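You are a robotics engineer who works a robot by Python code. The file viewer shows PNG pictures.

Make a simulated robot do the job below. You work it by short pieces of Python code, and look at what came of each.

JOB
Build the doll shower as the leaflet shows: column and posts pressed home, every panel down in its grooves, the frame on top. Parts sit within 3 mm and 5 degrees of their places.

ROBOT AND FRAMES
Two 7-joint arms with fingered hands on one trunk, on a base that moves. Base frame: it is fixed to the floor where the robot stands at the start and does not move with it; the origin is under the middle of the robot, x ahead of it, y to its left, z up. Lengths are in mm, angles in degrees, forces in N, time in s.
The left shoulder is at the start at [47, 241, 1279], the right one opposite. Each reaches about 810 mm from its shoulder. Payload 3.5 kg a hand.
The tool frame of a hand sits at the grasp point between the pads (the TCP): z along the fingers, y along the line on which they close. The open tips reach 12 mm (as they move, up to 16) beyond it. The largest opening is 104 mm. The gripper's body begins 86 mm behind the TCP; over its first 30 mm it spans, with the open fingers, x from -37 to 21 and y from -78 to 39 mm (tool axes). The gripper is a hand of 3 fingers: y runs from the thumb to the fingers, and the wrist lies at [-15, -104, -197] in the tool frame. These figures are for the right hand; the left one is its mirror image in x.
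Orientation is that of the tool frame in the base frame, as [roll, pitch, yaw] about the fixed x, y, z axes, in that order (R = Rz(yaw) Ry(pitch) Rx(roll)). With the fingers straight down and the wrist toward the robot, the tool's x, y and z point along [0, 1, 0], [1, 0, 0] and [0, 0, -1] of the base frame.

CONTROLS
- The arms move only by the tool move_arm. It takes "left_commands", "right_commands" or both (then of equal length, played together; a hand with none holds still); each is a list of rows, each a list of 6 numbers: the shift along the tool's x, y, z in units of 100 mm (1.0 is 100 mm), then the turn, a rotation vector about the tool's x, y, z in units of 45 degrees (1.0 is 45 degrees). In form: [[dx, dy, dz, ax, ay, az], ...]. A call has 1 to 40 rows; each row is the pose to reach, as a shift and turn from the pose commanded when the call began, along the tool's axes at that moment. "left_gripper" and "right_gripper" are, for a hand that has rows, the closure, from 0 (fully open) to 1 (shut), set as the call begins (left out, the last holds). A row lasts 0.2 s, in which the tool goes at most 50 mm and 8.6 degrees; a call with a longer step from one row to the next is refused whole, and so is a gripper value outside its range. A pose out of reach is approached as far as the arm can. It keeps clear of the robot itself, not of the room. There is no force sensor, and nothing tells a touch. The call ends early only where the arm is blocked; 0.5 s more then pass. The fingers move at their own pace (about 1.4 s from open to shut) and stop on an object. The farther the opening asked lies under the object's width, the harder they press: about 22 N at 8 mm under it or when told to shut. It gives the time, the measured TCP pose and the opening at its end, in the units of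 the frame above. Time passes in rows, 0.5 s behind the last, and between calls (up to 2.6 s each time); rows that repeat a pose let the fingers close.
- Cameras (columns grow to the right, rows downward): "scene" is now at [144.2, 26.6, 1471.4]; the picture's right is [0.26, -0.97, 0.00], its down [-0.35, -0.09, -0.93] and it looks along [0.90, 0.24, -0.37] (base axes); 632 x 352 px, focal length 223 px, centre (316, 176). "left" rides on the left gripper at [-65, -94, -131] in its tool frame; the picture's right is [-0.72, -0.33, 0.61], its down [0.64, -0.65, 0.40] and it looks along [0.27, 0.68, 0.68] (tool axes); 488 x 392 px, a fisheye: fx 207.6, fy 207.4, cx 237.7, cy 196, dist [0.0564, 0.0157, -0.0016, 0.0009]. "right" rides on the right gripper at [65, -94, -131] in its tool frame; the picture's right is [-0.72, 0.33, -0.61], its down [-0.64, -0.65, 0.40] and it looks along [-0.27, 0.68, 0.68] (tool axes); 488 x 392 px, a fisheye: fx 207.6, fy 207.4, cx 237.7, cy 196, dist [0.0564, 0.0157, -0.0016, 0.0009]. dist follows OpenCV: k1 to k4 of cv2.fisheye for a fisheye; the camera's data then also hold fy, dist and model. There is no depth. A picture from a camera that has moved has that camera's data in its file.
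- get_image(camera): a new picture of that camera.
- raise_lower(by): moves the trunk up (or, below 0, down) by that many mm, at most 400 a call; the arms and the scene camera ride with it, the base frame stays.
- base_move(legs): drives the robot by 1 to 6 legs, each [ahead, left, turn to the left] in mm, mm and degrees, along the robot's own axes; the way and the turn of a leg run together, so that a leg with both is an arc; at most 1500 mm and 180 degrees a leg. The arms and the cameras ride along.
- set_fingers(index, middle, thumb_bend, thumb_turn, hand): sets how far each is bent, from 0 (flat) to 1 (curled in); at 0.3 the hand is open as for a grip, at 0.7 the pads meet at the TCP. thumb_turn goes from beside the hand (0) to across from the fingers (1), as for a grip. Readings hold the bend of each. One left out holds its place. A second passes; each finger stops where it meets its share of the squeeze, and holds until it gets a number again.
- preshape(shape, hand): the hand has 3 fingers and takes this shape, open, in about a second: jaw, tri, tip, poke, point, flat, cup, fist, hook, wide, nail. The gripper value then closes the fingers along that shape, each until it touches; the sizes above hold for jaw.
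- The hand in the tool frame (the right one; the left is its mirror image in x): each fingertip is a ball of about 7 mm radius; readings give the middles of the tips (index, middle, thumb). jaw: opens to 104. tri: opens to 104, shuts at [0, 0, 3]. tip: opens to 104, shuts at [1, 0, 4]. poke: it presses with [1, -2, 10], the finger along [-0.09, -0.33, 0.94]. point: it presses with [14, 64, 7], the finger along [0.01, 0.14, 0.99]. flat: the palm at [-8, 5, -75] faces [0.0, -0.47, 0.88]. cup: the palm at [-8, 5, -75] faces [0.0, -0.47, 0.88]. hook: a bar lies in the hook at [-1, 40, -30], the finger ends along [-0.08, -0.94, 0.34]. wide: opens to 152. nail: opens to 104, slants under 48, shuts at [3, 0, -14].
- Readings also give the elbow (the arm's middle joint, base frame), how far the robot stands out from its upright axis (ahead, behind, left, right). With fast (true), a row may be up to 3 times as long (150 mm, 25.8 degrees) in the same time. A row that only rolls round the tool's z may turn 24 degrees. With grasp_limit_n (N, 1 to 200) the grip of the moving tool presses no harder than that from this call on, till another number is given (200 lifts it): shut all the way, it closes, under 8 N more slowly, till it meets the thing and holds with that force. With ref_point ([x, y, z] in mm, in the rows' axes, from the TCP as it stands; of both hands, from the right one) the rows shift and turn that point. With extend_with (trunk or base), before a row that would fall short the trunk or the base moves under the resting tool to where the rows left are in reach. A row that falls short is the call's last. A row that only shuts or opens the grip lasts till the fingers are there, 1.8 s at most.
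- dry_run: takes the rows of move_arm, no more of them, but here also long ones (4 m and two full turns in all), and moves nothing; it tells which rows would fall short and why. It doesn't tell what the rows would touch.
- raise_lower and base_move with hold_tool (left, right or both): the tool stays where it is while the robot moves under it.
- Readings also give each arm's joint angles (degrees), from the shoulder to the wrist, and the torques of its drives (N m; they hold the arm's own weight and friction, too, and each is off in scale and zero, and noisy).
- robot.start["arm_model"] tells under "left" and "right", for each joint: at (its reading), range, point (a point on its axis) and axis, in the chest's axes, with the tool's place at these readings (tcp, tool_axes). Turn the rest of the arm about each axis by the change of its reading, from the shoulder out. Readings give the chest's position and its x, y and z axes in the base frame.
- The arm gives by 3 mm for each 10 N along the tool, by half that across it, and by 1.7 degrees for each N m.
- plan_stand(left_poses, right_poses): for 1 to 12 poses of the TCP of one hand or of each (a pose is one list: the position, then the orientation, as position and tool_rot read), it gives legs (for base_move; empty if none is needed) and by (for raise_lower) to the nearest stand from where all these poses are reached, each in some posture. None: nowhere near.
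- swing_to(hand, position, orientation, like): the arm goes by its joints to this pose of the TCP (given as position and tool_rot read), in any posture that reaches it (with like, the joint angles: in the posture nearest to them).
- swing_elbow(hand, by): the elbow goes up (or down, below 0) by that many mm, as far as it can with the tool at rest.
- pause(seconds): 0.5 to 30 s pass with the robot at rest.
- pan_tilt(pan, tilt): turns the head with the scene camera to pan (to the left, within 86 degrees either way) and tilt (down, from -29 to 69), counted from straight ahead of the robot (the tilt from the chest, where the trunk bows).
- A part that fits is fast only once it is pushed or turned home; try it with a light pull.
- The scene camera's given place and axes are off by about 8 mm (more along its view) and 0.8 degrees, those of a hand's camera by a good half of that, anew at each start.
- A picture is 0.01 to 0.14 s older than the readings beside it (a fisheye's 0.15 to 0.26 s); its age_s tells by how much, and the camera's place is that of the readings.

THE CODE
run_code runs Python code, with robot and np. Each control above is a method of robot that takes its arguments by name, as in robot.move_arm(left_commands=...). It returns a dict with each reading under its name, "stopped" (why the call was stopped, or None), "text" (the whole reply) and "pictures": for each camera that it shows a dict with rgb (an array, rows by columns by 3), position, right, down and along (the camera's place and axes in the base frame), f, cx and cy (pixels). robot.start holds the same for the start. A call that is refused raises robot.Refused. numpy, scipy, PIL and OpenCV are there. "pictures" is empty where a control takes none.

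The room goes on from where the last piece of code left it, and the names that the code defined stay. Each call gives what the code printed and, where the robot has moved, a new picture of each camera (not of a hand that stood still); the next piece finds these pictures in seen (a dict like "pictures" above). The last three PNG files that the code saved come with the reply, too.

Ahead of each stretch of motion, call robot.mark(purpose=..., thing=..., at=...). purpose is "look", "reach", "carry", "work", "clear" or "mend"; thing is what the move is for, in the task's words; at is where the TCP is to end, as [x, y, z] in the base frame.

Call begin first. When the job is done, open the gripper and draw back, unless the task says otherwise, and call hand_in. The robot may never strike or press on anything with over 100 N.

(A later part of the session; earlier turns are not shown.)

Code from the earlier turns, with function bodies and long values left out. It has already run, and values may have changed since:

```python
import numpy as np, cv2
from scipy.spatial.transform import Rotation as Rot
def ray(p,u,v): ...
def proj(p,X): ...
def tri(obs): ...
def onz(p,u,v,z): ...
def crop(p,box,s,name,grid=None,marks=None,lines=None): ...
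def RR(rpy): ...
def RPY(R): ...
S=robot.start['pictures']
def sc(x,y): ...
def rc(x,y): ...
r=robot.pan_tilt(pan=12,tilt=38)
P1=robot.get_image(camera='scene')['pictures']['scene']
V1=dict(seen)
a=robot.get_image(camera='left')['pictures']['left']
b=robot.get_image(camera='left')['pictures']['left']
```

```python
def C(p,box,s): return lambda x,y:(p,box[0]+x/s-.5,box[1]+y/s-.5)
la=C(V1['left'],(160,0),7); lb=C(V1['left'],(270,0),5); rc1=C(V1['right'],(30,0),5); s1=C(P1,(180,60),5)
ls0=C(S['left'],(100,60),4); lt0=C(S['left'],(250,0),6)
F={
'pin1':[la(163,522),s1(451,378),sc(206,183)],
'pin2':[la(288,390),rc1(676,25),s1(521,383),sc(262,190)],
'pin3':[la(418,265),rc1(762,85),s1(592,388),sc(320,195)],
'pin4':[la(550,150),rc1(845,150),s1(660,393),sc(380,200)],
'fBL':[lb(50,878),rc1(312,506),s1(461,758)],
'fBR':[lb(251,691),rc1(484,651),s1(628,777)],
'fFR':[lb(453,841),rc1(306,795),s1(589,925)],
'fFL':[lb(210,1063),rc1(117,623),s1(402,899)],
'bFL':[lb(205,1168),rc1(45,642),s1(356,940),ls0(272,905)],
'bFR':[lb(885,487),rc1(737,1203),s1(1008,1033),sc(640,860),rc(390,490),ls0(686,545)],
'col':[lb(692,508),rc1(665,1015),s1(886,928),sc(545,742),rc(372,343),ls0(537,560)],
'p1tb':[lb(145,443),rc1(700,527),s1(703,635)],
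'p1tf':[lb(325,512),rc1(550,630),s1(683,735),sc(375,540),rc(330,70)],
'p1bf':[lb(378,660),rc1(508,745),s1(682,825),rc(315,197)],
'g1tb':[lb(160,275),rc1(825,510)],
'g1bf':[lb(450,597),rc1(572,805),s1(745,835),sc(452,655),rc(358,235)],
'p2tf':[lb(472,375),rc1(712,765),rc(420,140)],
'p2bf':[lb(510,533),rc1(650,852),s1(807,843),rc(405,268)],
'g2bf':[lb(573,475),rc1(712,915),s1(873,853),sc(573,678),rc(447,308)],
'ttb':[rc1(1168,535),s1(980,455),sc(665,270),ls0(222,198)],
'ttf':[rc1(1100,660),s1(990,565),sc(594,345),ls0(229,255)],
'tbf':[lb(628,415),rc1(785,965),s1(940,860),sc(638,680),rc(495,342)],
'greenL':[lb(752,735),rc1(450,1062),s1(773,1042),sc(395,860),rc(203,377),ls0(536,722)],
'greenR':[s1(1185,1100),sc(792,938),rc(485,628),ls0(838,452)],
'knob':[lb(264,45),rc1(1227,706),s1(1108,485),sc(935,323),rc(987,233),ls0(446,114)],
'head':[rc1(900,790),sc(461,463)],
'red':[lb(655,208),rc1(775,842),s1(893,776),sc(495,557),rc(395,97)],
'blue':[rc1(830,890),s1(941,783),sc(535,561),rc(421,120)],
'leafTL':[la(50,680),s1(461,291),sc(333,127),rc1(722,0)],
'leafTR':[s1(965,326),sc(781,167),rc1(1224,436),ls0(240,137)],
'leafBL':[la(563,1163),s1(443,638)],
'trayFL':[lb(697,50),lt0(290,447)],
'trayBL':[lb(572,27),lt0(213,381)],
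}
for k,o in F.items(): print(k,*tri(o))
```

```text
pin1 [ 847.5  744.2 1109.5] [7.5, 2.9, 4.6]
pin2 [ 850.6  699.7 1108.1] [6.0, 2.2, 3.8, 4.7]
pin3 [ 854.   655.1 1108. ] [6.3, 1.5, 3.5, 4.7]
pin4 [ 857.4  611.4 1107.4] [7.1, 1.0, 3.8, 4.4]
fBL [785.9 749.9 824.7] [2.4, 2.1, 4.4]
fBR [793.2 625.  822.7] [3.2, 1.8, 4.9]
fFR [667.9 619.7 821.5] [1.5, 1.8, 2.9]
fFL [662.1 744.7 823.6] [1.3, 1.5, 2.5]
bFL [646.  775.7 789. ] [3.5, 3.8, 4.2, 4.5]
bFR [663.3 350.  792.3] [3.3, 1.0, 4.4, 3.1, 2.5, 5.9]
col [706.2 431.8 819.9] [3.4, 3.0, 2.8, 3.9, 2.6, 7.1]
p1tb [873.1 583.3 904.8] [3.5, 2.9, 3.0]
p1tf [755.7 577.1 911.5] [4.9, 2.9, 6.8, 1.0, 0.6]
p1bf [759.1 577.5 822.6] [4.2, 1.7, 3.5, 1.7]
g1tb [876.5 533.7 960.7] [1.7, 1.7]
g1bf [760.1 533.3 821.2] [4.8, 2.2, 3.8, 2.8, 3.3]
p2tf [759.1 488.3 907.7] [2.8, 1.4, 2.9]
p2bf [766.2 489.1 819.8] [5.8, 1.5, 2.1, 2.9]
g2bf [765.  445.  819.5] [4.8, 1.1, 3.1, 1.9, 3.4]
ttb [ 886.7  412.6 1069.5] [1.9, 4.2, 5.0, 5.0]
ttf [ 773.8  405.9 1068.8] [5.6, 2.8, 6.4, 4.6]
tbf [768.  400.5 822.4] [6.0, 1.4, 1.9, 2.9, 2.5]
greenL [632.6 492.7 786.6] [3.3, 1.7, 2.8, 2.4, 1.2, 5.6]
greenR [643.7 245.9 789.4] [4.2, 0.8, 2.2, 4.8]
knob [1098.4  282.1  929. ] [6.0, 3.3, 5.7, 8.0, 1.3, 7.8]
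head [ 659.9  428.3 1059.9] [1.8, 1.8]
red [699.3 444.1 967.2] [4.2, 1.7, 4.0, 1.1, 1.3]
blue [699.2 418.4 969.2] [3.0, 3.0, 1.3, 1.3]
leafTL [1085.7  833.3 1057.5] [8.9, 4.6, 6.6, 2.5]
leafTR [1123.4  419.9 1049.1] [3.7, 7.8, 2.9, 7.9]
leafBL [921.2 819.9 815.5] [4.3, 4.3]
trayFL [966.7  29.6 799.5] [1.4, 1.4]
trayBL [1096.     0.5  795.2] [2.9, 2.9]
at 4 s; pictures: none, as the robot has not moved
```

```python
lib2=r'''
from scipy.optimize import least_squares
MOUNT={k:np.zeros(6) for k in ('scene','left','right')}
def corr(p,m=None,e=None):
    m=MOUNT[p['cam']] if m is None else m
    raw=p.get('raw',p)
    R=np.stack([raw['right'],raw['down'],raw['along']],1); U,_,Vt=np.linalg.svd(R); R=U@Vt
    if e is not None: m=m+e
    R2=R@Rot.from_rotvec(np.radians(m[3:])).as_matrix()
    q=dict(p); q['raw']=raw; q['position']=raw['position']+R@m[:3]; q['right'],q['down'],q['along']=R2.T
    return q
def tag(d):
    for k,v in d.items(): v['cam']=k
    return d
def BA(F,extra=None,sig=0.5,ps=(0.4,0.08),verbose=True):
    pics={}
    for o in F.values():
        for t in o: pics[id(t[0])]=t[0]
    ids=list(pics); names=list(F); cams=['scene','left','right']
    X0=np.array([tri([(corr(t[0]),t[1],t[2]) for t in F[n]])[0] for n in names])
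    x0=np.concatenate([np.concatenate([MOUNT[c] for c in cams]),np.zeros(6*len(ids)),X0.ravel()])
    by={i:[] for i in ids}
    for j,n in enumerate(names):
        for t in F[n]: by[id(t[0])].append((j,t[1],t[2],t[3] if len(t)>3 else sig))
    by={i:np.array(v) for i,v in by.items()}
    pri=np.array([4,4,6,.5,.5,.5]+[2.5,2.5,3.5,.3,.3,.3]*2)
    def un(x): return x[:18].reshape(3,6),x[18:18+6*len(ids)].reshape(-1,6),x[18+6*len(ids):].reshape(-1,3)
    def res(x):
        M,E,X=un(x); r=[x[:18]/pri,(E/np.array([ps[0]]*3+[ps[1]]*3)).ravel()]
        for a,i in enumerate(ids):
            p=pics[i]; q=corr(p,M[cams.index(p['cam'])],E[a]); b=by[i]
            r.append(((proj(q,X[b[:,0].astype(int)])-b[:,1:3])/b[:,3:4]).ravel())
        if extra: r.append(np.array(extra(dict(zip(names,X)))))
        return np.concatenate(r)
    s=least_squares(res,x0,loss='soft_l1',f_scale=2.0,x_scale='jac')
    M,E,X=un(s.x); cov=np.linalg.pinv(s.jac.T@s.jac); sd=np.sqrt(np.diag(cov))
    for c,m in zip(cams,M): MOUNT[c]=m.copy()
    if verbose:
        for a,c in enumerate(cams): print(c,np.round(M[a],2).tolist(),np.round(sd[6*a:6*a+6],2).tolist())
    out=dict(zip(names,X)); SD=dict(zip(names,un(sd)[2])); RES={}
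    for n in names:
        RES[n]=[round(float(np.linalg.norm(proj(corr(t[0],None,E[ids.index(id(t[0]))]),out[n])-t[1:3])),1) for t in F[n]]
        if verbose: print(n,out[n],SD[n],RES[n])
    return out
'''
open('lib2.py','w').write(lib2); exec(lib2)
tag(S); tag(V1); P1['cam']='scene'
s0=C(S['scene'],(330,160),4); s1b=C(V1['scene'],(400,130),5)
F['bathBL']=[s0(108,590),s1b(441,740),lt0(655,635),(S['right'],166.5,166)]
F['bathTL']=[s0(130,226),lt0(155,63),(S['right'],240,78.5)]
F['blueFL']=[sc(832,942),rc(520,656),ls0(868,422),s1b(123,758)]
F['blueFR']=[s0(497,714),s1b(1034,892),lt0(1102,300)]
F['launTL']=[s0(461,143),s1b(894,84)]
F['bathFoot']=[s1b(321,491),lt0(373,521)]
F['blueBL']=[sc(937,587),rc(831,455),lt0(165,610)]
W=BA(F)
for n,(x,y) in dict(colhole=(308,335),drain=(341,356),FL=(290,447),BL=(213,381),cFL=(277,468),cBL=(191,385),cFLb=(285,492)).items():
    print(n,onz(corr(S['left']),*lt0(x,y)[1:],W['trayFL'][2]))
```

```text
scene [-1.03, 3.07, 2.55, -0.25, 0.36, -0.0] [2.26, 2.46, 2.39, 0.22, 0.13, 0.13]
left [-0.38, 0.94, -1.27, -0.07, -0.1, -0.26] [1.83, 1.91, 2.22, 0.19, 0.17, 0.14]
right [1.72, -0.36, 1.05, -0.29, 0.11, -0.36] [1.92, 1.84, 2.24, 0.19, 0.19, 0.12]
pin1 [ 852.6  743.7 1102.9] [3.5 2.2 2.7] [0.0, 0.2, 0.2]
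pin2 [ 854.7  698.9 1102.7] [2.9 2.1 2.6] [0.3, 0.2, 0.2, 0.0]
pin3 [ 858.5  654.  1102.8] [2.9 2.1 2.6] [0.1, 0.3, 0.4, 0.2]
pin4 [ 860.6  609.6 1102.5] [2.8 2.1 2.6] [0.4, 0.5, 0.1, 0.2]
fBL [792.2 750.6 813.5] [3.7 2.5 4.1] [0.4, 0.6, 0.2]
fBR [798.3 623.2 813.3] [3.4 2.2 3.7] [0.2, 0.4, 0.3]
fFR [671.  617.6 812.8] [2.8 2.1 3.3] [0.4, 0.4, 0.2]
fFL [666.2 745.2 812.7] [2.9 2.3 3.6] [0.3, 0.1, 0.3]
bFL [643.8 773.2 788.8] [2.8 2.3 3.4] [0.1, 0.4, 0.1, 0.4]
bFR [663.7 346.9 788.3] [2.7 2.2 2.6] [0.1, 0.6, 0.2, 0.6, 0.6, 0.8]
col [707.4 429.2 814.8] [2.7 2.2 2.6] [0.7, 0.9, 0.4, 0.3, 0.5, 0.6]
p1tb [879.4 581.  898.7] [3.9 2.3 3.4] [0.0, 0.7, 1.4]
p1tf [758.1 574.7 904.3] [2.6 2.1 2.7] [0.1, 0.5, 1.3, 0.3, 0.2]
p1bf [762.5 575.2 814.4] [2.9 2.2 3. ] [0.3, 0.5, 0.1, 0.4]
g1tb [882.4 532.1 957.6] [3.5 2.3 3.1] [0.1, 0.1]
g1bf [763.  530.2 813. ] [2.8 2.2 2.9] [0.2, 0.2, 0.3, 0.5, 0.6]
p2tf [762.9 485.5 902.7] [2.7 2.2 2.7] [0.4, 0.7, 0.5]
p2bf [768.8 485.6 813.2] [2.9 2.3 3. ] [0.9, 1.1, 0.7, 0.4]
g2bf [767.4 441.  812.8] [2.8 2.2 2.8] [0.2, 0.3, 0.2, 0.6, 0.7]
ttb [ 881.5  410.  1068.7] [3.7 2.1 2.9] [0.1, 0.4, 0.9, 0.2]
ttf [ 768.6  403.3 1067.6] [3.2 2.1 2.7] [1.1, 0.5, 0.7, 0.5]
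tbf [770.1 396.4 816. ] [2.8 2.3 2.8] [0.6, 0.6, 0.7, 0.2, 0.5]
greenL [632.8 490.1 782. ] [2.6 2.1 2.6] [0.4, 0.3, 0.1, 0.1, 0.4, 0.4]
greenR [644.3 243.4 783.2] [3.  2.2 3.1] [0.2, 0.4, 0.3, 0.1]
knob [1100.9  279.4  925. ] [3.7 2.5 3.5] [0.3, 0.3, 0.1, 0.4, 0.3, 0.1]
head [ 664.4  425.7 1053.7] [3.1 2.  3.1] [0.1, 0.3]
red [700.6 440.7 962.9] [2.4 2.1 2.4] [0.3, 0.4, 0.3, 0.5, 0.3]
blue [700.4 415.3 963.4] [2.6 2.1 2.6] [0.2, 0.4, 0.3, 0.5]
leafTL [1094.7  834.5 1049.1] [5.1 3.  3.5] [0.1, 0.1, 0.3, 0.1]
leafTR [1115.5  416.4 1047.5] [5.9 2.5 3.7] [0.2, 0.2, 0.3, 0.4]
leafBL [938.8 824.6 796.4] [10.2  3.9  8.8] [0.1, 0.1]
trayFL [968.6  32.1 801.9] [4.9 3.7 4.1] [0.1, 0.1]
trayBL [1098.1    3.6  797.8] [6.1 4.4 4.7] [0.3, 0.3]
bathBL [697.1  30.7 783.6] [3.3 2.3 3.4] [0.7, 0.3, 0.6, 0.3]
bathTL [ 838.4   42.4 1047.8] [3.8 2.2 3. ] [0.3, 0.2, 0.4]
blueFL [647.2 219.4 782.1] [3.  2.2 3.2] [0.2, 0.3, 0.4, 0.4]
blueFR [ 670.4 -257.4  780.3] [3.7 3.2 3.7] [0.2, 0.0, 0.2]
launTL [1099.1 -284.6 1045.8] [6.4 4.2 4.4] [0.0, 0.0]
bathFoot [880.8  46.8 788.7] [9.2 5.3 7.8] [0.0, 0.0]
blueBL [822.2 183.5 876.9] [5.9 2.7 4. ] [6.8, 0.5, 3.6]
colhole [1057.9  -52.2  801.9]
drain [1010.7  -42.6  801.9]
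FL [969.1  31.6 801.9]
BL [1094.2    4.7  801.9]
cFL [961.1  47.8 801.9]
cBL [1110.7   13.1  801.9]
cFLb [936.8  59.9 801.9]
at 4 s; pictures: none, as the robot has not moved
```

```python
def Rtool(y,z):
    z=np.array(z,float); z/=np.linalg.norm(z); y=np.array(y,float); y-=z*(y@z); y/=np.linalg.norm(y)
    return np.stack([np.cross(y,z),y,z],1)
def pose(p,R): return [float(a) for a in p]+[float(a) for a in RPY(R)]
a=np.radians(-12.5); xp=np.array([np.cos(a),np.sin(a),0]); yp=np.array([-np.sin(a),np.cos(a),0]); Z=np.array([0,0,1.])
tests={
'col top R':dict(right_poses=[pose([1045,-50,1070],Rtool(yp,-Z)),pose([1045,-50,1130],Rtool(yp,-Z))]),
'teal R':dict(right_poses=[pose([1083,-58,1060],Rtool(xp,-Z)),pose([1083,-58,1370],Rtool(xp,-Z))]),
'pinkR':dict(right_poses=[pose([1005,-106,890],Rtool(yp,-Z)),pose([1005,-106,1210],Rtool(yp,-Z))]),
'pinkL':dict(left_poses=[pose([1032,18,890],Rtool(-yp,-Z)),pose([1032,18,1210],Rtool(-yp,-Z))]),
'postBR R':dict(right_poses=[pose([1069,-120,1070],Rtool(-yp,xp*.82-Z*.57))]),
'colpick':dict(right_poses=[pose([695,429,1075],Rtool([0,1,0],-Z))]),
}
for k,v in tests.items():
    r=robot.plan_stand(**v); print(k,r['text'])
```

```text
col top R legs: [[375.0, -225.0, 0.0], [0.0, 0.0, 15.0]]
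by: 0.0
teal R legs: [[375.0, -150.0, 0.0], [0.0, 0.0, 15.0]]
by: 100.0
pinkR legs: [[375.0, -300.0, 0.0], [0.0, 0.0, 15.0]]
by: 0.0
pinkL legs: [[375.0, -450.0, 0.0], [0.0, 0.0, -30.0]]
by: 0.0
postBR R legs: [[300.0, -75.0, 0.0]]
by: -100.0
colpick legs: [[75.0, 0.0, 0.0]]
by: -100.0
at 4 s; pictures: scene
```

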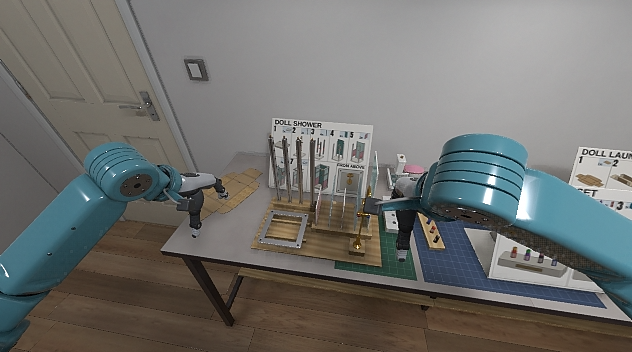

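```python
crop(V1['right'],(0,250,160,392),6,'a.png',grid=20)
crop(V1['left'],(380,220,488,392),6,'b.png',grid=20)
crop(V1['scene'],(140,220,632,352),2.6,'c.png',grid=20)
def T(*o): return tri([(corr(t[0]),t[1],t[2]) for t in o])
print('shelf',T(s1(293,1040),sc(112,1028),rc(105,485)))
for u,v in [(160.5,252),(300,272),(500,299)]: print(onz(corr(P1),u,v,781))
```

```text
shelf (array([ 852.4, 1080.2,  143.6]), [24.6, 10.9, 13.9])
[ 572.2 1061.7  781. ]
[598.8 590.9 781. ]
[635.8  20.  781. ]
at 4 s; pictures: a.png, b.png, c.png
```

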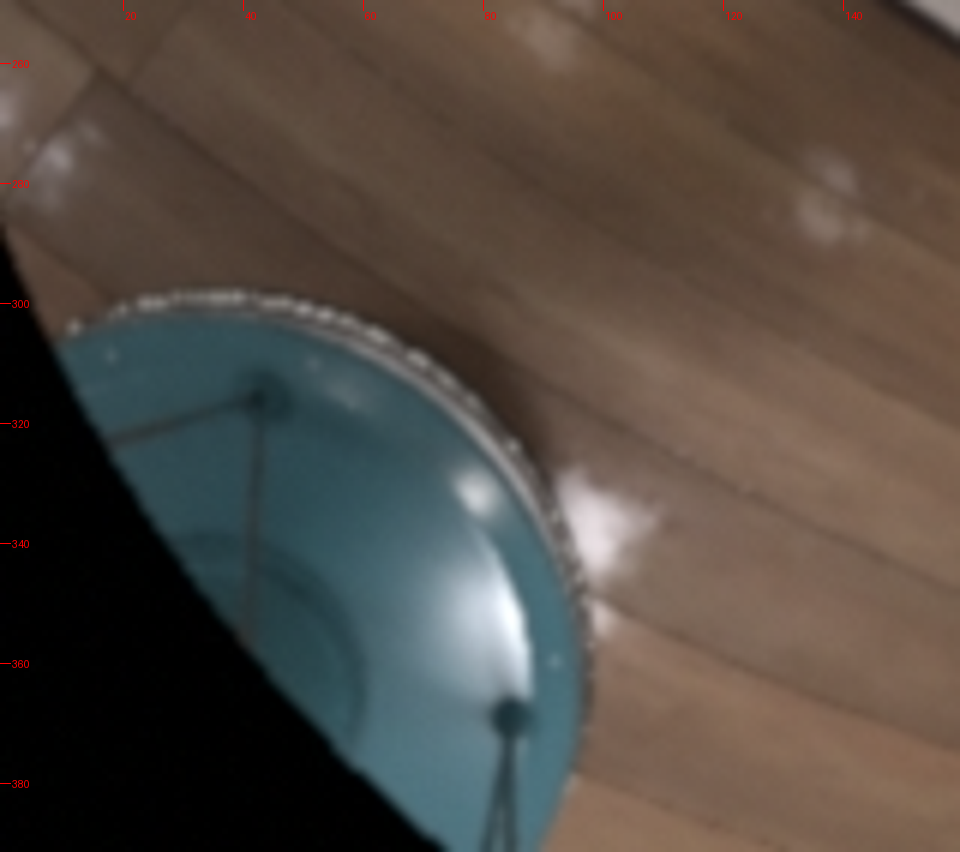

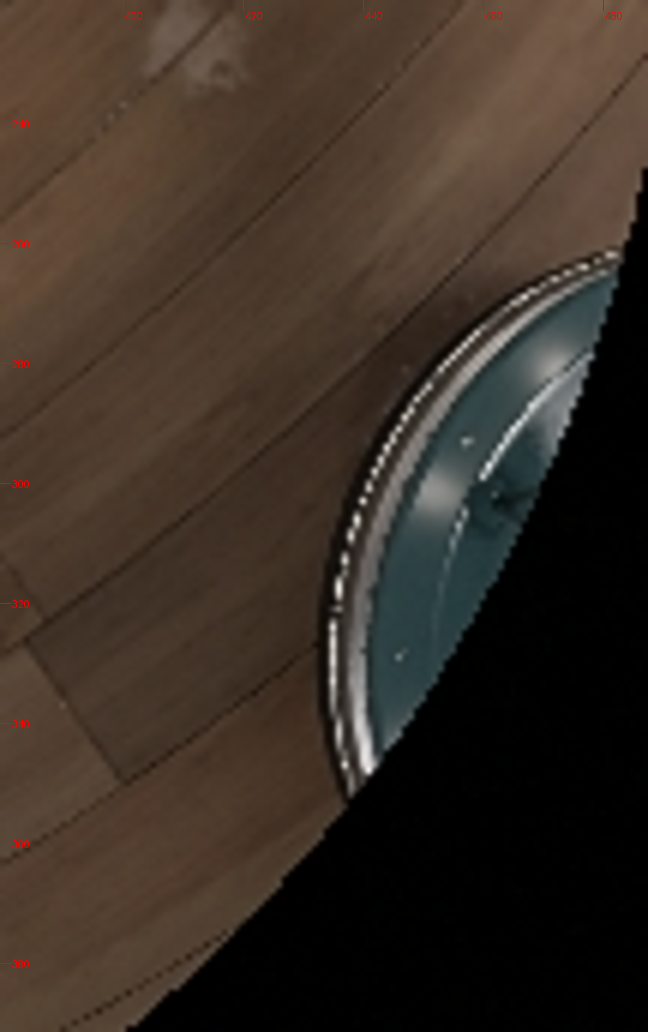

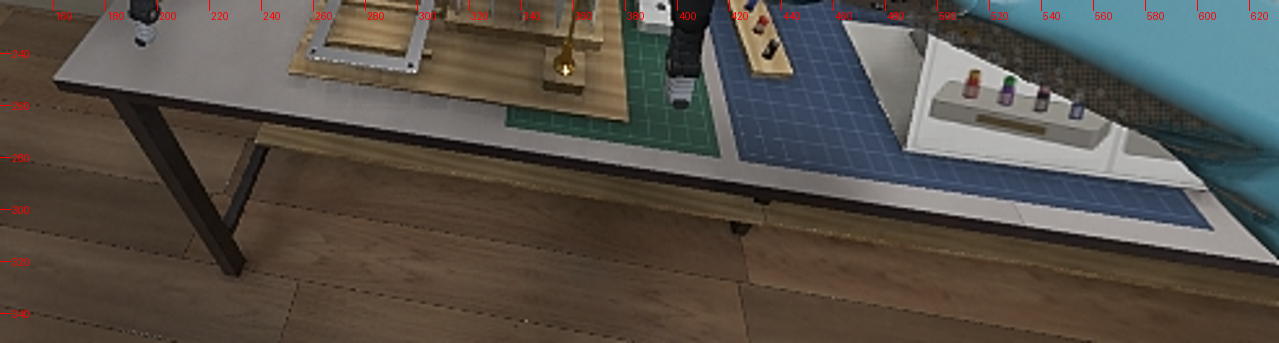

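```python
lib3=r'''
from scipy.spatial.transform import Slerp
AM=robot.start['arm_model']
Z=np.array([0,0,1.])
def Rz(a): return Rot.from_euler('z',a,degrees=True).as_matrix()
def Rtool(y,z):
    z=np.array(z,float); z/=np.linalg.norm(z); y=np.array(y,float); y=y-z*(y@z); y/=np.linalg.norm(y)
    return np.stack([np.cross(y,z),y,z],1)
def pose(p,R): return [float(a) for a in p]+[float(a) for a in RPY(R)]
def _rod(a,t):
    K=np.array([[0,-a[2],a[1]],[a[2],0,-a[0]],[-a[1],a[0],0]]); return np.eye(3)+np.sin(t)*K+(1-np.cos(t))*K@K
def fk(h,q):
    m=AM[h]; R=np.eye(3); t=np.zeros(3); pts=[]; axs=[]
    for i in range(7):
        a=np.array(m['axis'][i]); a=a/np.linalg.norm(a); p=np.array(m['point'][i])
        pts.append(R@p+t); axs.append(R@a)
        Ri=_rod(a,np.radians(q[i]-m['at'][i])); t=t+R@(p-Ri@p); R=R@Ri
    return R@np.array(m['tcp'])+t, R@np.array(m['tool_axes']).T, np.array(pts), np.array(axs)
def chest(x,y,hd,dz=0):
    R=Rz(hd)@np.array([[0.9972,0,-0.0753],[0,1,0],[0.0753,0,0.9972]]).T
    return np.array([x,y,1281+dz])+Rz(hd)@np.array([27,0,0]),R
def chest_now(): return np.array(ST['chest position']),np.array(ST['chest axes']).T
def ik(h,p,R,ch,q0,it=40,center=0.0):
    c,Rc=ch; p=Rc.T@(np.array(p)-c); R=Rc.T@R; q=np.array(q0,float); rg=np.array(AM[h]['range'])
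    for k in range(it):
        t,Rt,pts,axs=fk(h,q)
        e=np.concatenate([p-t,200*Rot.from_matrix(R@Rt.T).as_rotvec()])
        if np.linalg.norm(e)<0.2 and (center==0 or k>8): break
        J=np.concatenate([np.cross(axs,t-pts).T,200*axs.T])
        mg=np.minimum(q-rg[:,0],rg[:,1]-q); w=np.clip(mg/15,0.05,1)
        Jw=J*w; Ji=w[:,None]*(Jw.T@np.linalg.inv(Jw@Jw.T+100*np.eye(6)))
        dq=np.degrees(Ji@e)
        g=np.where(q-rg[:,0]<25,25-(q-rg[:,0]),0)-np.where(rg[:,1]-q<25,25-(rg[:,1]-q),0)
        dq+=center*(np.eye(7)-np.linalg.pinv(J)@J)@g
        dq*=min(1,12/max(1e-9,np.abs(dq).max())); q=np.clip(q+dq,rg[:,0]+1,rg[:,1]-1)
    t,Rt,pts,axs=fk(h,q)
    return q,float(np.linalg.norm(e)),pts@Rc.T+c
ST=dict(robot.start); LOG=[]
def upd(r,show=True):
    global ST
    if 'left_position' in r: ST=r
    if r.get('pictures'): tag(r['pictures'])
    if r.get('stopped'): print('STOPPED:',r['stopped'])
    if show: st()
    return r
def st():
    print('t',ST['clock'],'base',ST['robot x, y, heading'],'chest',ST['chest position'],'trunk',ST['trunk travel left (down, up)'])
    for h in ('left','right'): print(' ',h,ST[h+'_position'],ST[h+'_tool_rot'],'w',ST[h+'_gripper_width'],'q',ST[h+'_joint angles'],'el',ST[h+'_elbow'])
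def cur(h): return np.array(ST[h+'_position'],float),RR(ST[h+'_tool_rot'])
def shot(c,n=1):
    ps=[robot.get_image(camera=c)['pictures'][c] for i in range(n)]; p=dict(ps[-1]); p['cam']=c
    if n>1:
        A=np.array([q['rgb'] for q in ps],float); m=A.mean((1,2),keepdims=True); A=A/m*m.mean(0,keepdims=True); p['rgb']=np.clip(A.mean(0),0,255).round().astype(np.uint8)
    p['tools']={h:cur(h) for h in ('left','right')}; p['tips']={h:np.array(ST[h+'_fingertips']) for h in ('left','right')}
    return p
def dense(start,wps,blend=40):
    P=[np.array(start[0],float)]+[np.array(w[0],float) for w in wps]; Rs=[start[1]]+[w[1] for w in wps]
    L=[max(np.linalg.norm(P[i+1]-P[i]),np.degrees(Rot.from_matrix(Rs[i].T@Rs[i+1]).magnitude())*5.8,1e-3) for i in range(len(wps))]
    s=np.concatenate([[0],np.cumsum(L)]); n=max(20,int(s[-1])); u=np.linspace(0,s[-1],n)
    X=np.stack([np.interp(u,s,np.array(P)[:,k]) for k in range(3)],1); Q=Slerp(s,Rot.from_matrix(Rs))(np.clip(u,0,s[-1])).as_quat()
    for i in range(1,n):
        if Q[i]@Q[i-1]<0: Q[i]*=-1
    if len(wps)>1 and blend>0:
        A=np.concatenate([X,Q],1); B=A.copy(); hw=int(blend/2/(s[-1]/n))
        for i in range(n):
            k=min(hw,i,n-1-i); B[i]=A[i-k:i+k+1].mean(0)
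        X,Q=B[:,:3],B[:,3:]
    return X,Rot.from_quat(Q),s[-1]
def sample(d,N):
    X,Q,L=d; t=np.arange(1,N+1)/N; a=min(0.3,2.5/N)
    f=np.where(t<a,t*t/(2*a),np.where(t>1-a,1-a-(1-t)**2/(2*a),t-a/2))/(1-a)
    idx=np.clip(f*(len(X)-1),0,len(X)-1); sl=Slerp(np.arange(len(X)),Q)(idx).as_matrix()
    return [(np.array([np.interp(i,np.arange(len(X)),X[:,k]) for k in range(3)]),R) for i,R in zip(idx,sl)]
def plan(left=None,right=None,v=40,blend=40,N=None,starts=None):
    D={h:dense(starts[h] if starts and h in starts else cur(h),w,blend) for h,w in (('left',left),('right',right)) if w}
    if N is None:
        L=max(d[2] for d in D.values()); N=1
        while L/N/(1-min(0.3,2.5/N))>v and not (N==1 and L<=v): N+=1
    return {h:sample(d,N) for h,d in D.items()}
def rows(h,tr):
    p0,R0=cur(h)
    return [[float(a) for a in np.concatenate([R0.T@(p-p0)/100,np.degrees(Rot.from_matrix(R0.T@R).as_rotvec())/45])] for p,R in tr]
def dry(T):
    r=robot.dry_run(**{h+'_commands':rows(h,tr) for h,tr in T.items()}); print(r['text']); return r
def run(T,show=True,**kw):
    r=robot.move_arm(**{h+'_commands':rows(h,tr) for h,tr in T.items()},**kw); return upd(r,show)
def go(left=None,right=None,v=40,blend=40,N=None,show=True,**kw): return run(plan(left,right,v,blend,N),show,**kw)
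def gval(w): return float(np.clip(1-w/104.,0,1))
def drive(x,y,hd,via=(),**kw):
    bx,by,bh=ST['robot x, y, heading']; legs=[]
    for (a,b,c) in list(via)+[(x,y,hd)]:
        d=Rz(-bh)@np.array([a-bx,b-by,0]); legs.append([float(d[0]),float(d[1]),float(c-bh)]); bx,by,bh=a,b,c
    return upd(robot.base_move(legs=legs,**kw))
# ---- clearance model
OBS={}
def box(name,c,half,R=np.eye(3)): OBS[name]=(np.array(c,float),np.array(half,float),R)
def spheres(h,p,R,pts=None,w=104):
    sx=1 if h=='right' else -1; o=w/2+7; L=[]
    def seg(a,b,r0,r1,nm,n=5):
        for t in np.linspace(0,1,n): L.append((np.array(a)*(1-t)+np.array(b)*t,r0*(1-t)+r1*t,nm))
    for x in (8,-14):
        seg([x,o,3],[x,18+o*.7,-32],8,11,'finger'); seg([x,18+o*.7,-32],[x,30,-75],11,14,'finger')
    seg([0,-o,2],[0,-22-o*.55,-45],8,13,'thumb'); seg([0,-22-o*.55,-45],[-3,-45,-95],13,22,'thumb')
    seg([-8,10,-95],[-12,-55,-135],31,42,'palm'); seg([-15,-65,-145],[-15,-104,-197],48,58,'wrist',3)
    seg([65,-94,-131],[20,-85,-165],24,15,'cam',3)
    S=[(p+R@(c*np.array([sx,1,1])),r,nm) for c,r,nm in L]
    if pts is not None:
        for t in np.linspace(0,1,8): S.append((pts[5]*(1-t)+pts[3]*t,55,'forearm'))
        for t in np.linspace(0,1,6): S.append((pts[1]*(1-t)+pts[3]*t,60,'upper'))
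    return S
def clear(S,skip=()):
    Cc=np.array([s[0] for s in S]); r=np.array([s[1] for s in S]); out={}
    for n,(c,hf,R) in OBS.items():
        if n in skip: continue
        d=np.linalg.norm(np.maximum(np.abs((Cc-c)@R)-hf,0),axis=1)-r; i=int(d.argmin()); out[n]=(d[i],S[i][2])
    return out
def check(T,ch=None,q0=None,skip=(),w=None,lim=35):
    ch=ch or chest_now(); ends={}; SS={}
    for h,tr in T.items():
        q=np.array(q0[h] if q0 and h in q0 else ST[h+'_joint angles']); worst={}; emax=0; rg=np.array(AM[h]['range']); mm=(999,0); SS[h]=[]
        for k,(p,R) in enumerate(tr):
            q,e,pts=ik(h,p,R,ch,q,center=0.3); emax=max(emax,e); mg=np.minimum(q-rg[:,0],rg[:,1]-q)
            if mg.min()<mm[0]: mm=(round(float(mg.min())),int(mg.argmin())+1)
            S_=spheres(h,p,R,pts,(w or {}).get(h,ST[h+'_gripper_width'])); SS[h].append(S_)
            for n,(d,nm) in clear(S_,skip).items():
                if n not in worst or d<worst[n][0]: worst[n]=(round(float(d)),nm,k)
        print(h,'rows',len(tr),'ikerr',round(emax,1),'limit margin',mm,'q',np.round(q).tolist(),'elbow',pts[3],{n:v for n,v in worst.items() if v[0]<lim}); ends[h]=q
    if len(SS)==2:
        m=1e9
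        for A,B in zip(SS['left'],SS['right']):
            a=np.array([s[0] for s in A]); b=np.array([s[0] for s in B]); m=min(m,(np.linalg.norm(a[:,None]-b[None],axis=2)-np.array([s[1] for s in A])[:,None]-np.array([s[1] for s in B])[None]).min())
        print('arm-arm',round(m))
    return ends
def campose(h,p,R):
    sx=1 if h=='right' else -1
    d=dict(robot.start['pictures'][h]); d.pop('raw',None); d['cam']=h
    d['position']=p+R@np.array([65*sx,-94,-131.]); d['right']=R@np.array([-.72,.326*sx,-.613*sx]); d['down']=R@np.array([-.64*sx,-.653,.404]); d['along']=R@np.array([-.268*sx,.684,.678]); return d
'''
open('lib3.py','w').write(lib3); exec(lib3)
ST=r0=robot.get_image(camera='scene'); print(r0.keys())
```

```text
dict_keys(['stopped', 'text', 'taken', 'pictures'])
at 4 s; pictures: none, as the robot has not moved
```

```python
ST={'clock':4.3,'left_position':[563.8,787.9,1042.1],'left_tool_rot':[-180.0,0.1,89.8],'left_gripper_width':103.5,'left_fingertips':[[-5.9,57.7,3.4],[11.0,59.1,4.1],[0.5,-58.5,2.2]],
'left_joint angles':[19.6,50.1,-3.7,126.3,43.4,-91.1,29.2],'left_elbow':[249.0,924.9,1098.1],'right_position':[548.8,379.0,1110.3],'right_tool_rot':[180.0,0.0,89.8],'right_gripper_width':103.7,
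'right_fingertips':[[6.2,58.4,2.7],[-11.0,59.2,3.8],[-0.2,-59.7,3.0]],'right_joint angles':[73.9,24.6,-62.9,125.5,-136.0,113.0,-101.9],'right_elbow':[436.2,109.6,1190.8],
'trunk travel left (down, up)':[-375,379],'robot x, y, heading':[118.8,456.0,-0.2],'chest position':[147.2,452.8,1280.7],'chest axes':[[0.9972,-0.0031,-0.0753],[0.0032,1.0,0.0],[0.0753,-0.0002,0.9972]]}
RB=Rz(2.7); xb,yb=RB[:,0],RB[:,1]
box('table',[930,-100,760],[305,1150,21],Rz(3.6))
box('wall',[1290,0,1500],[50,2000,1500],Rz(3.6))
def leaf(name,BL,TL,wid,yaw):
    BL=np.array(BL,float);TL=np.array(TL,float); y=Rz(yaw)[:,1]; u=TL-BL; u-=y*(u@y); L=np.linalg.norm(u); u/=L
    box(name,BL+u*L/2-y*wid/2,[3,wid/2,L/2],np.stack([np.cross(y,u),y,u],1))
leaf('leafShower',[945,826,781],[1095,834,1049],418,2.9); leaf('leafBath',[695,31,781],[838,42,1048],420,3.5); leaf('leafLaundry',[955,-294,781],[1099,-285,1047],420,3.5)
box('toilet',[1090,240,855],[55,70,75]); box('bottles',[840,160,820],[85,25,40]); box('shelf',[880,305,800],[80,30,20])
box('column',[685,428,950],[35,20,135],RB); box('teal',[826,402,940],[60,3,130],RB); box('glass2',[826,443,890],[60,3,75],RB); box('pink2',[822,488,860],[60,3,45],RB); box('glass1',[822,532,890],[60,3,75],RB); box('pink1',[820,578,860],[60,3,45],RB)
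for i in range(1,5): box('post%d'%i,[*W['pin%d'%i][:2],955],[8,8,155],RB)
box('frame',[732,684,805],[76,76,10],RB); box('tray',[1019,-45,791],[76,76,11],Rz(-12.5))
Rc=Rtool(yb,-Z)
T=plan(right=[(np.array([530,420,1165.]),Rc)]); e=check(T); dry(T)
print(fk('right',ST['right_joint angles'])[0]@chest_now()[1].T+chest_now()[0])
# observer candidates for the left hand at the tray
for b in [(480,0,0),(480,-60,0),(470,50,0)]:
  for nm,p,R in [('col',[1045,-50,1075],Rtool(yp,-Z)),('BL',[1096,4,1075],Rtool(xp,yp*.77-Z*.64)),('BR',[1069,-120,1075],Rtool(xp,yp*.77-Z*.64)),('FR',[942,-92,1075],Rtool(xp,yp*.77-Z*.64)),('teal',[1083,-58,1055],Rtool(xp,-Z)),('pinkR',[1005,-106,892],Rtool(yp,-Z))]:
    q,er,pts=ik('right',p,R,chest(*b),[70,30,-30,60,-90,60,-60],it=100,center=0.3)
    cl=clear(spheres('right',np.array(p),R,pts,30)); print(b,nm,np.round(q),round(er,1),'wr dist',round(np.linalg.norm(pts[5]-pts[1])),pts[3],{k:(round(v[0]),v[1]) for k,v in cl.items() if v[0]<60})
```

```text
right rows 16 ikerr 81.4 limit margin (1, 7) q [79.0, 29.0, -55.0, 111.0, -91.0, 84.0, -171.0] elbow [ 436.6   87.  1223.8] {}
right hand would fall short: row 12, 13, 14, 15, 16 (row 12: joint 7 at its end (1 is at the shoulder); short by 4.0 mm and 4.0 degrees; another posture of the arm reaches the last pose; with extend_with the robot looks for a place from which the rows are in reach)
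right fingertips at the last pose, as now bent (base frame): [[521.0, 477.0, 1163.0], [538.0, 479.0, 1162.0], [533.0, 360.0, 1164.0]]
[ 548.2  378.2 1111.1]
(480, 0, 0) col [  64.    2.  -23.   66. -126.   97.  135.] 0.0 wr dist 517 [ 800.9 -242.6 1150.2] {'leafBath': (53, 'upper')}
(480, 0, 0) BL [  62.   23.  -59.   89. -145.   49.  -90.] 0.0 wr dist 455 [ 776.8 -336.7 1137.7] {'leafBath': (51, 'forearm')}
(480, 0, 0) BR [  52.   41.  -48.  101. -131.   47. -103.] 0.0 wr dist 415 [ 717.  -424.2 1131.5] {}
(480, 0, 0) FR [  40.   50.  -48.  131. -149.   56.  -80.] 0.0 wr dist 293 [ 664.6 -459.1 1121.2] {'leafBath': (59, 'wrist')}
(480, 0, 0) teal [  84.   13.  -80.   77. -137.   85. -105.] 0.0 wr dist 490 [ 823.2 -282.5 1232.1] {}
(480, 0, 0) pinkR [  41.    8.  -19.   70. -129.   84.  120.] 0.0 wr dist 508 [ 726.8 -274.9 1054.5] {'leafBath': (-33, 'forearm')}
(480, -60, 0) col [  66.   -6.  -23.   60. -132.   93.  137.] 0.0 wr dist 531 [ 802.6 -259.6 1160.7] {}
(480, -60, 0) BL [  65.   15.  -64.   83. -150.   49.  -83.] 0.0 wr dist 473 [ 794.  -352.6 1146.2] {'leafBath': (55, 'forearm')}
(480, -60, 0) BR [  56.   34.  -53.  100. -140.   49.  -93.] 0.0 wr dist 418 [ 742.1 -451.1 1128.5] {'leafBath': (56, 'forearm')}
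(480, -60, 0) FR [  47.   40.  -56.  129. -157.   64.  -74.] 0.0 wr dist 302 [ 705.  -474.9 1107.2] {'leafBath': (59, 'wrist')}
(480, -60, 0) teal [  86.    3.  -82.   67. -136.   84. -104.] 0.0 wr dist 516 [ 827.1 -285.6 1240.8] {}
(480, -60, 0) pinkR [  42.    0.  -20.   67. -136.   83.  122.] 0.0 wr dist 515 [ 731.4 -292.6 1056.1] {'leafBath': (-33, 'forearm')}
(470, 50, 0) col [  65.    9.  -23.   64. -121.   97.  132.] 0.1 wr dist 521 [ 791.9 -224.9 1156.9] {}
(470, 50, 0) BL [  60.   28.  -55.   89. -138.   47.  -98.] 0.0 wr dist 455 [ 754.  -313.7 1136.7] {'leafBath': (55, 'forearm')}
(470, 50, 0) BR [  50.   45.  -43.   96. -121.   45. -114.] 0.0 wr dist 430 [ 693.3 -390.5 1135.8] {}
(470, 50, 0) FR [  35.   58.  -41.  129. -140.   48.  -87.] 0.0 wr dist 304 [ 626.2 -436.3 1140. ] {'leafBath': (59, 'wrist')}
(470, 50, 0) teal [  83.   20.  -77.   80. -137.   83. -110.] 0.0 wr dist 483 [ 804.9 -268.7 1227.1] {}
(470, 50, 0) pinkR [  43.   14.  -20.   66. -123.   84.  115.] 0.0 wr dist 517 [ 721.9 -256.2 1066.2] {'leafBath': (-26, 'forearm')}
at 4 s; pictures: scene
```

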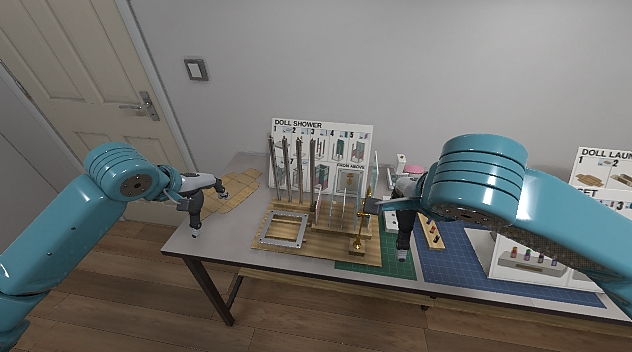

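```python
ch=chest(119,453,0,100)
tp=np.array([520,427,1180.])
for q00 in ([60,30,-20,110,60,-90,-40],[70,25,-60,120,44,-100,0],[50,40,-10,110,60,-90,-40]):
    q1,e,pts=ik('right',tp,Rc,ch,q00,it=100,center=.3); print(np.round(q1),e,pts[3])
q1,e,pts=ik('right',tp,Rc,ch,[60,30,-20,110,60,-90,-40],it=100,center=.3)
q0=np.array(ST['right_joint angles'])
for t in np.linspace(0,1,11):
    p,R,pts,_=fk('right',q0*(1-t)+q1*t); p=ch[1]@p+ch[0]; R=ch[1]@R; pts=pts@ch[1].T+ch[0]
    cl=clear(spheres('right',p,R,pts)); print(round(t,1),p,min((round(v[0]),k) for k,v in cl.items()))
```

```text
[ 56.  18. -41. 107.  76. -96. -24.] 0.022055870002048006 [ 409.   136.2 1215.6]
[ 62.  24. -49. 107.  81. -88. -23.] 6.126259261462526e-12 [ 416.5  111.7 1242.1]
[ 56.  18. -40. 107.  75. -96. -24.] 0.028106040997800532 [ 408.3  138.6 1213.4]
0.0 [ 547.2  379.7 1211.4] (125, 'column')
0.1 [ 479.9  469.6 1213.9] (148, 'column')
0.2 [ 408.8  533.9 1276.7] (246, 'column')
0.3 [ 379.2  560.4 1383.5] (305, 'column')
0.4 [ 416.3  551.4 1489.7] (300, 'column')
0.5 [ 509.6  521.7 1546.2] (294, 'column')
0.6 [ 617.2  490.9 1525.3] (288, 'column')
0.7 [ 688.4  472.2 1436.5] (234, 'column')
0.8 [ 689.7  465.3 1319.8] (213, 'column')
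0.9 [ 622.4  456.4 1224. ] (124, 'column')
1.0 [ 520.  427. 1180.] (147, 'column')
at 4 s; pictures: none, as the robot has not moved
```

```python
robot.mark(purpose="reach",thing="column",at=[520,427,1180])
r=upd(robot.raise_lower(by=100)); print(ST['chest axes'])
try:
    r=upd(robot.swing_to(hand='right',position=tp.tolist(),orientation=RPY(Rc).tolist(),like=q1.tolist()))
except robot.Refused as ex: print('refused',ex)
```

```text
t 6.1 base [118.9, 456.0, -0.2] chest [131.9, 453.3, 1381.8] trunk [-475.0, 279.0]
  left [563.6, 788.5, 1141.3] [-179.9, 0.1, 89.8] w 103.5 q [21.4, 52.7, -9.6, 122.8, 44.4, -87.7, 31.1] el [242.1, 925.8, 1211.5]
  right [550.0, 378.3, 1210.0] [-179.9, 0.0, 89.8] w 103.7 q [88.0, 29.5, -80.5, 122.1, -126.0, 97.9, -93.0] el [424.4, 87.2, 1366.8]
[[0.9995, -0.0032, -0.0303], [0.0032, 1.0, 0.0], [0.0303, -0.0001, 0.9995]]
t 11.4 base [118.8, 455.9, -0.2] chest [131.6, 453.3, 1381.7] trunk [-475.0, 279.0]
  left [563.5, 788.5, 1141.7] [-180.0, 0.1, 89.8] w 103.5 q [21.4, 52.7, -9.6, 122.8, 44.4, -87.8, 31.0] el [243.9, 930.0, 1212.6]
  right [520.1, 427.2, 1181.4] [-179.9, 0.0, -177.2] w 103.7 q [55.5, 18.0, -42.0, 103.3, 76.7, -94.2, -26.8] el [395.9, 135.5, 1223.6]
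at 11 s; pictures: scene, right, left
```

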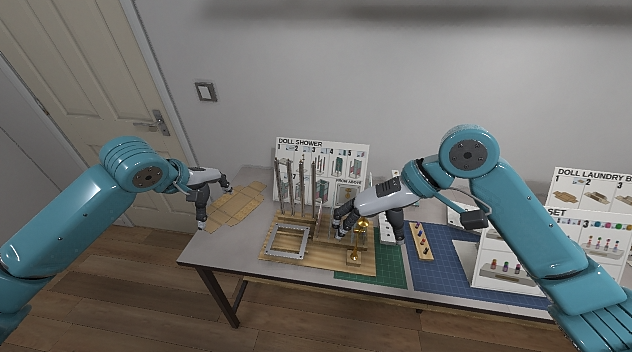

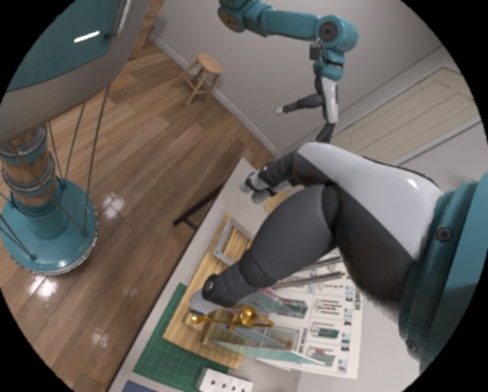

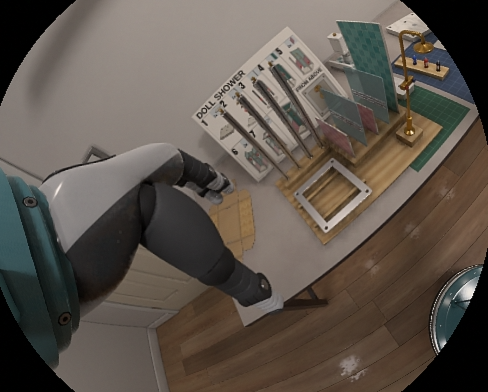

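```python
V2={c:shot(c,4) for c in ('scene','left','right')}
crop(V2['right'],(0,0,180,290),4.4,'a.png',grid=20)
crop(V2['left'],(320,0,470,160),8,'b.png',grid=20)
crop(V2['right'],(150,230,370,392),6,'c.png',grid=20)
print(V2['right']['position'])
```

```text
[ 460.   329.9 1310.9]
at 11 s; pictures: a.png, b.png, c.png
```

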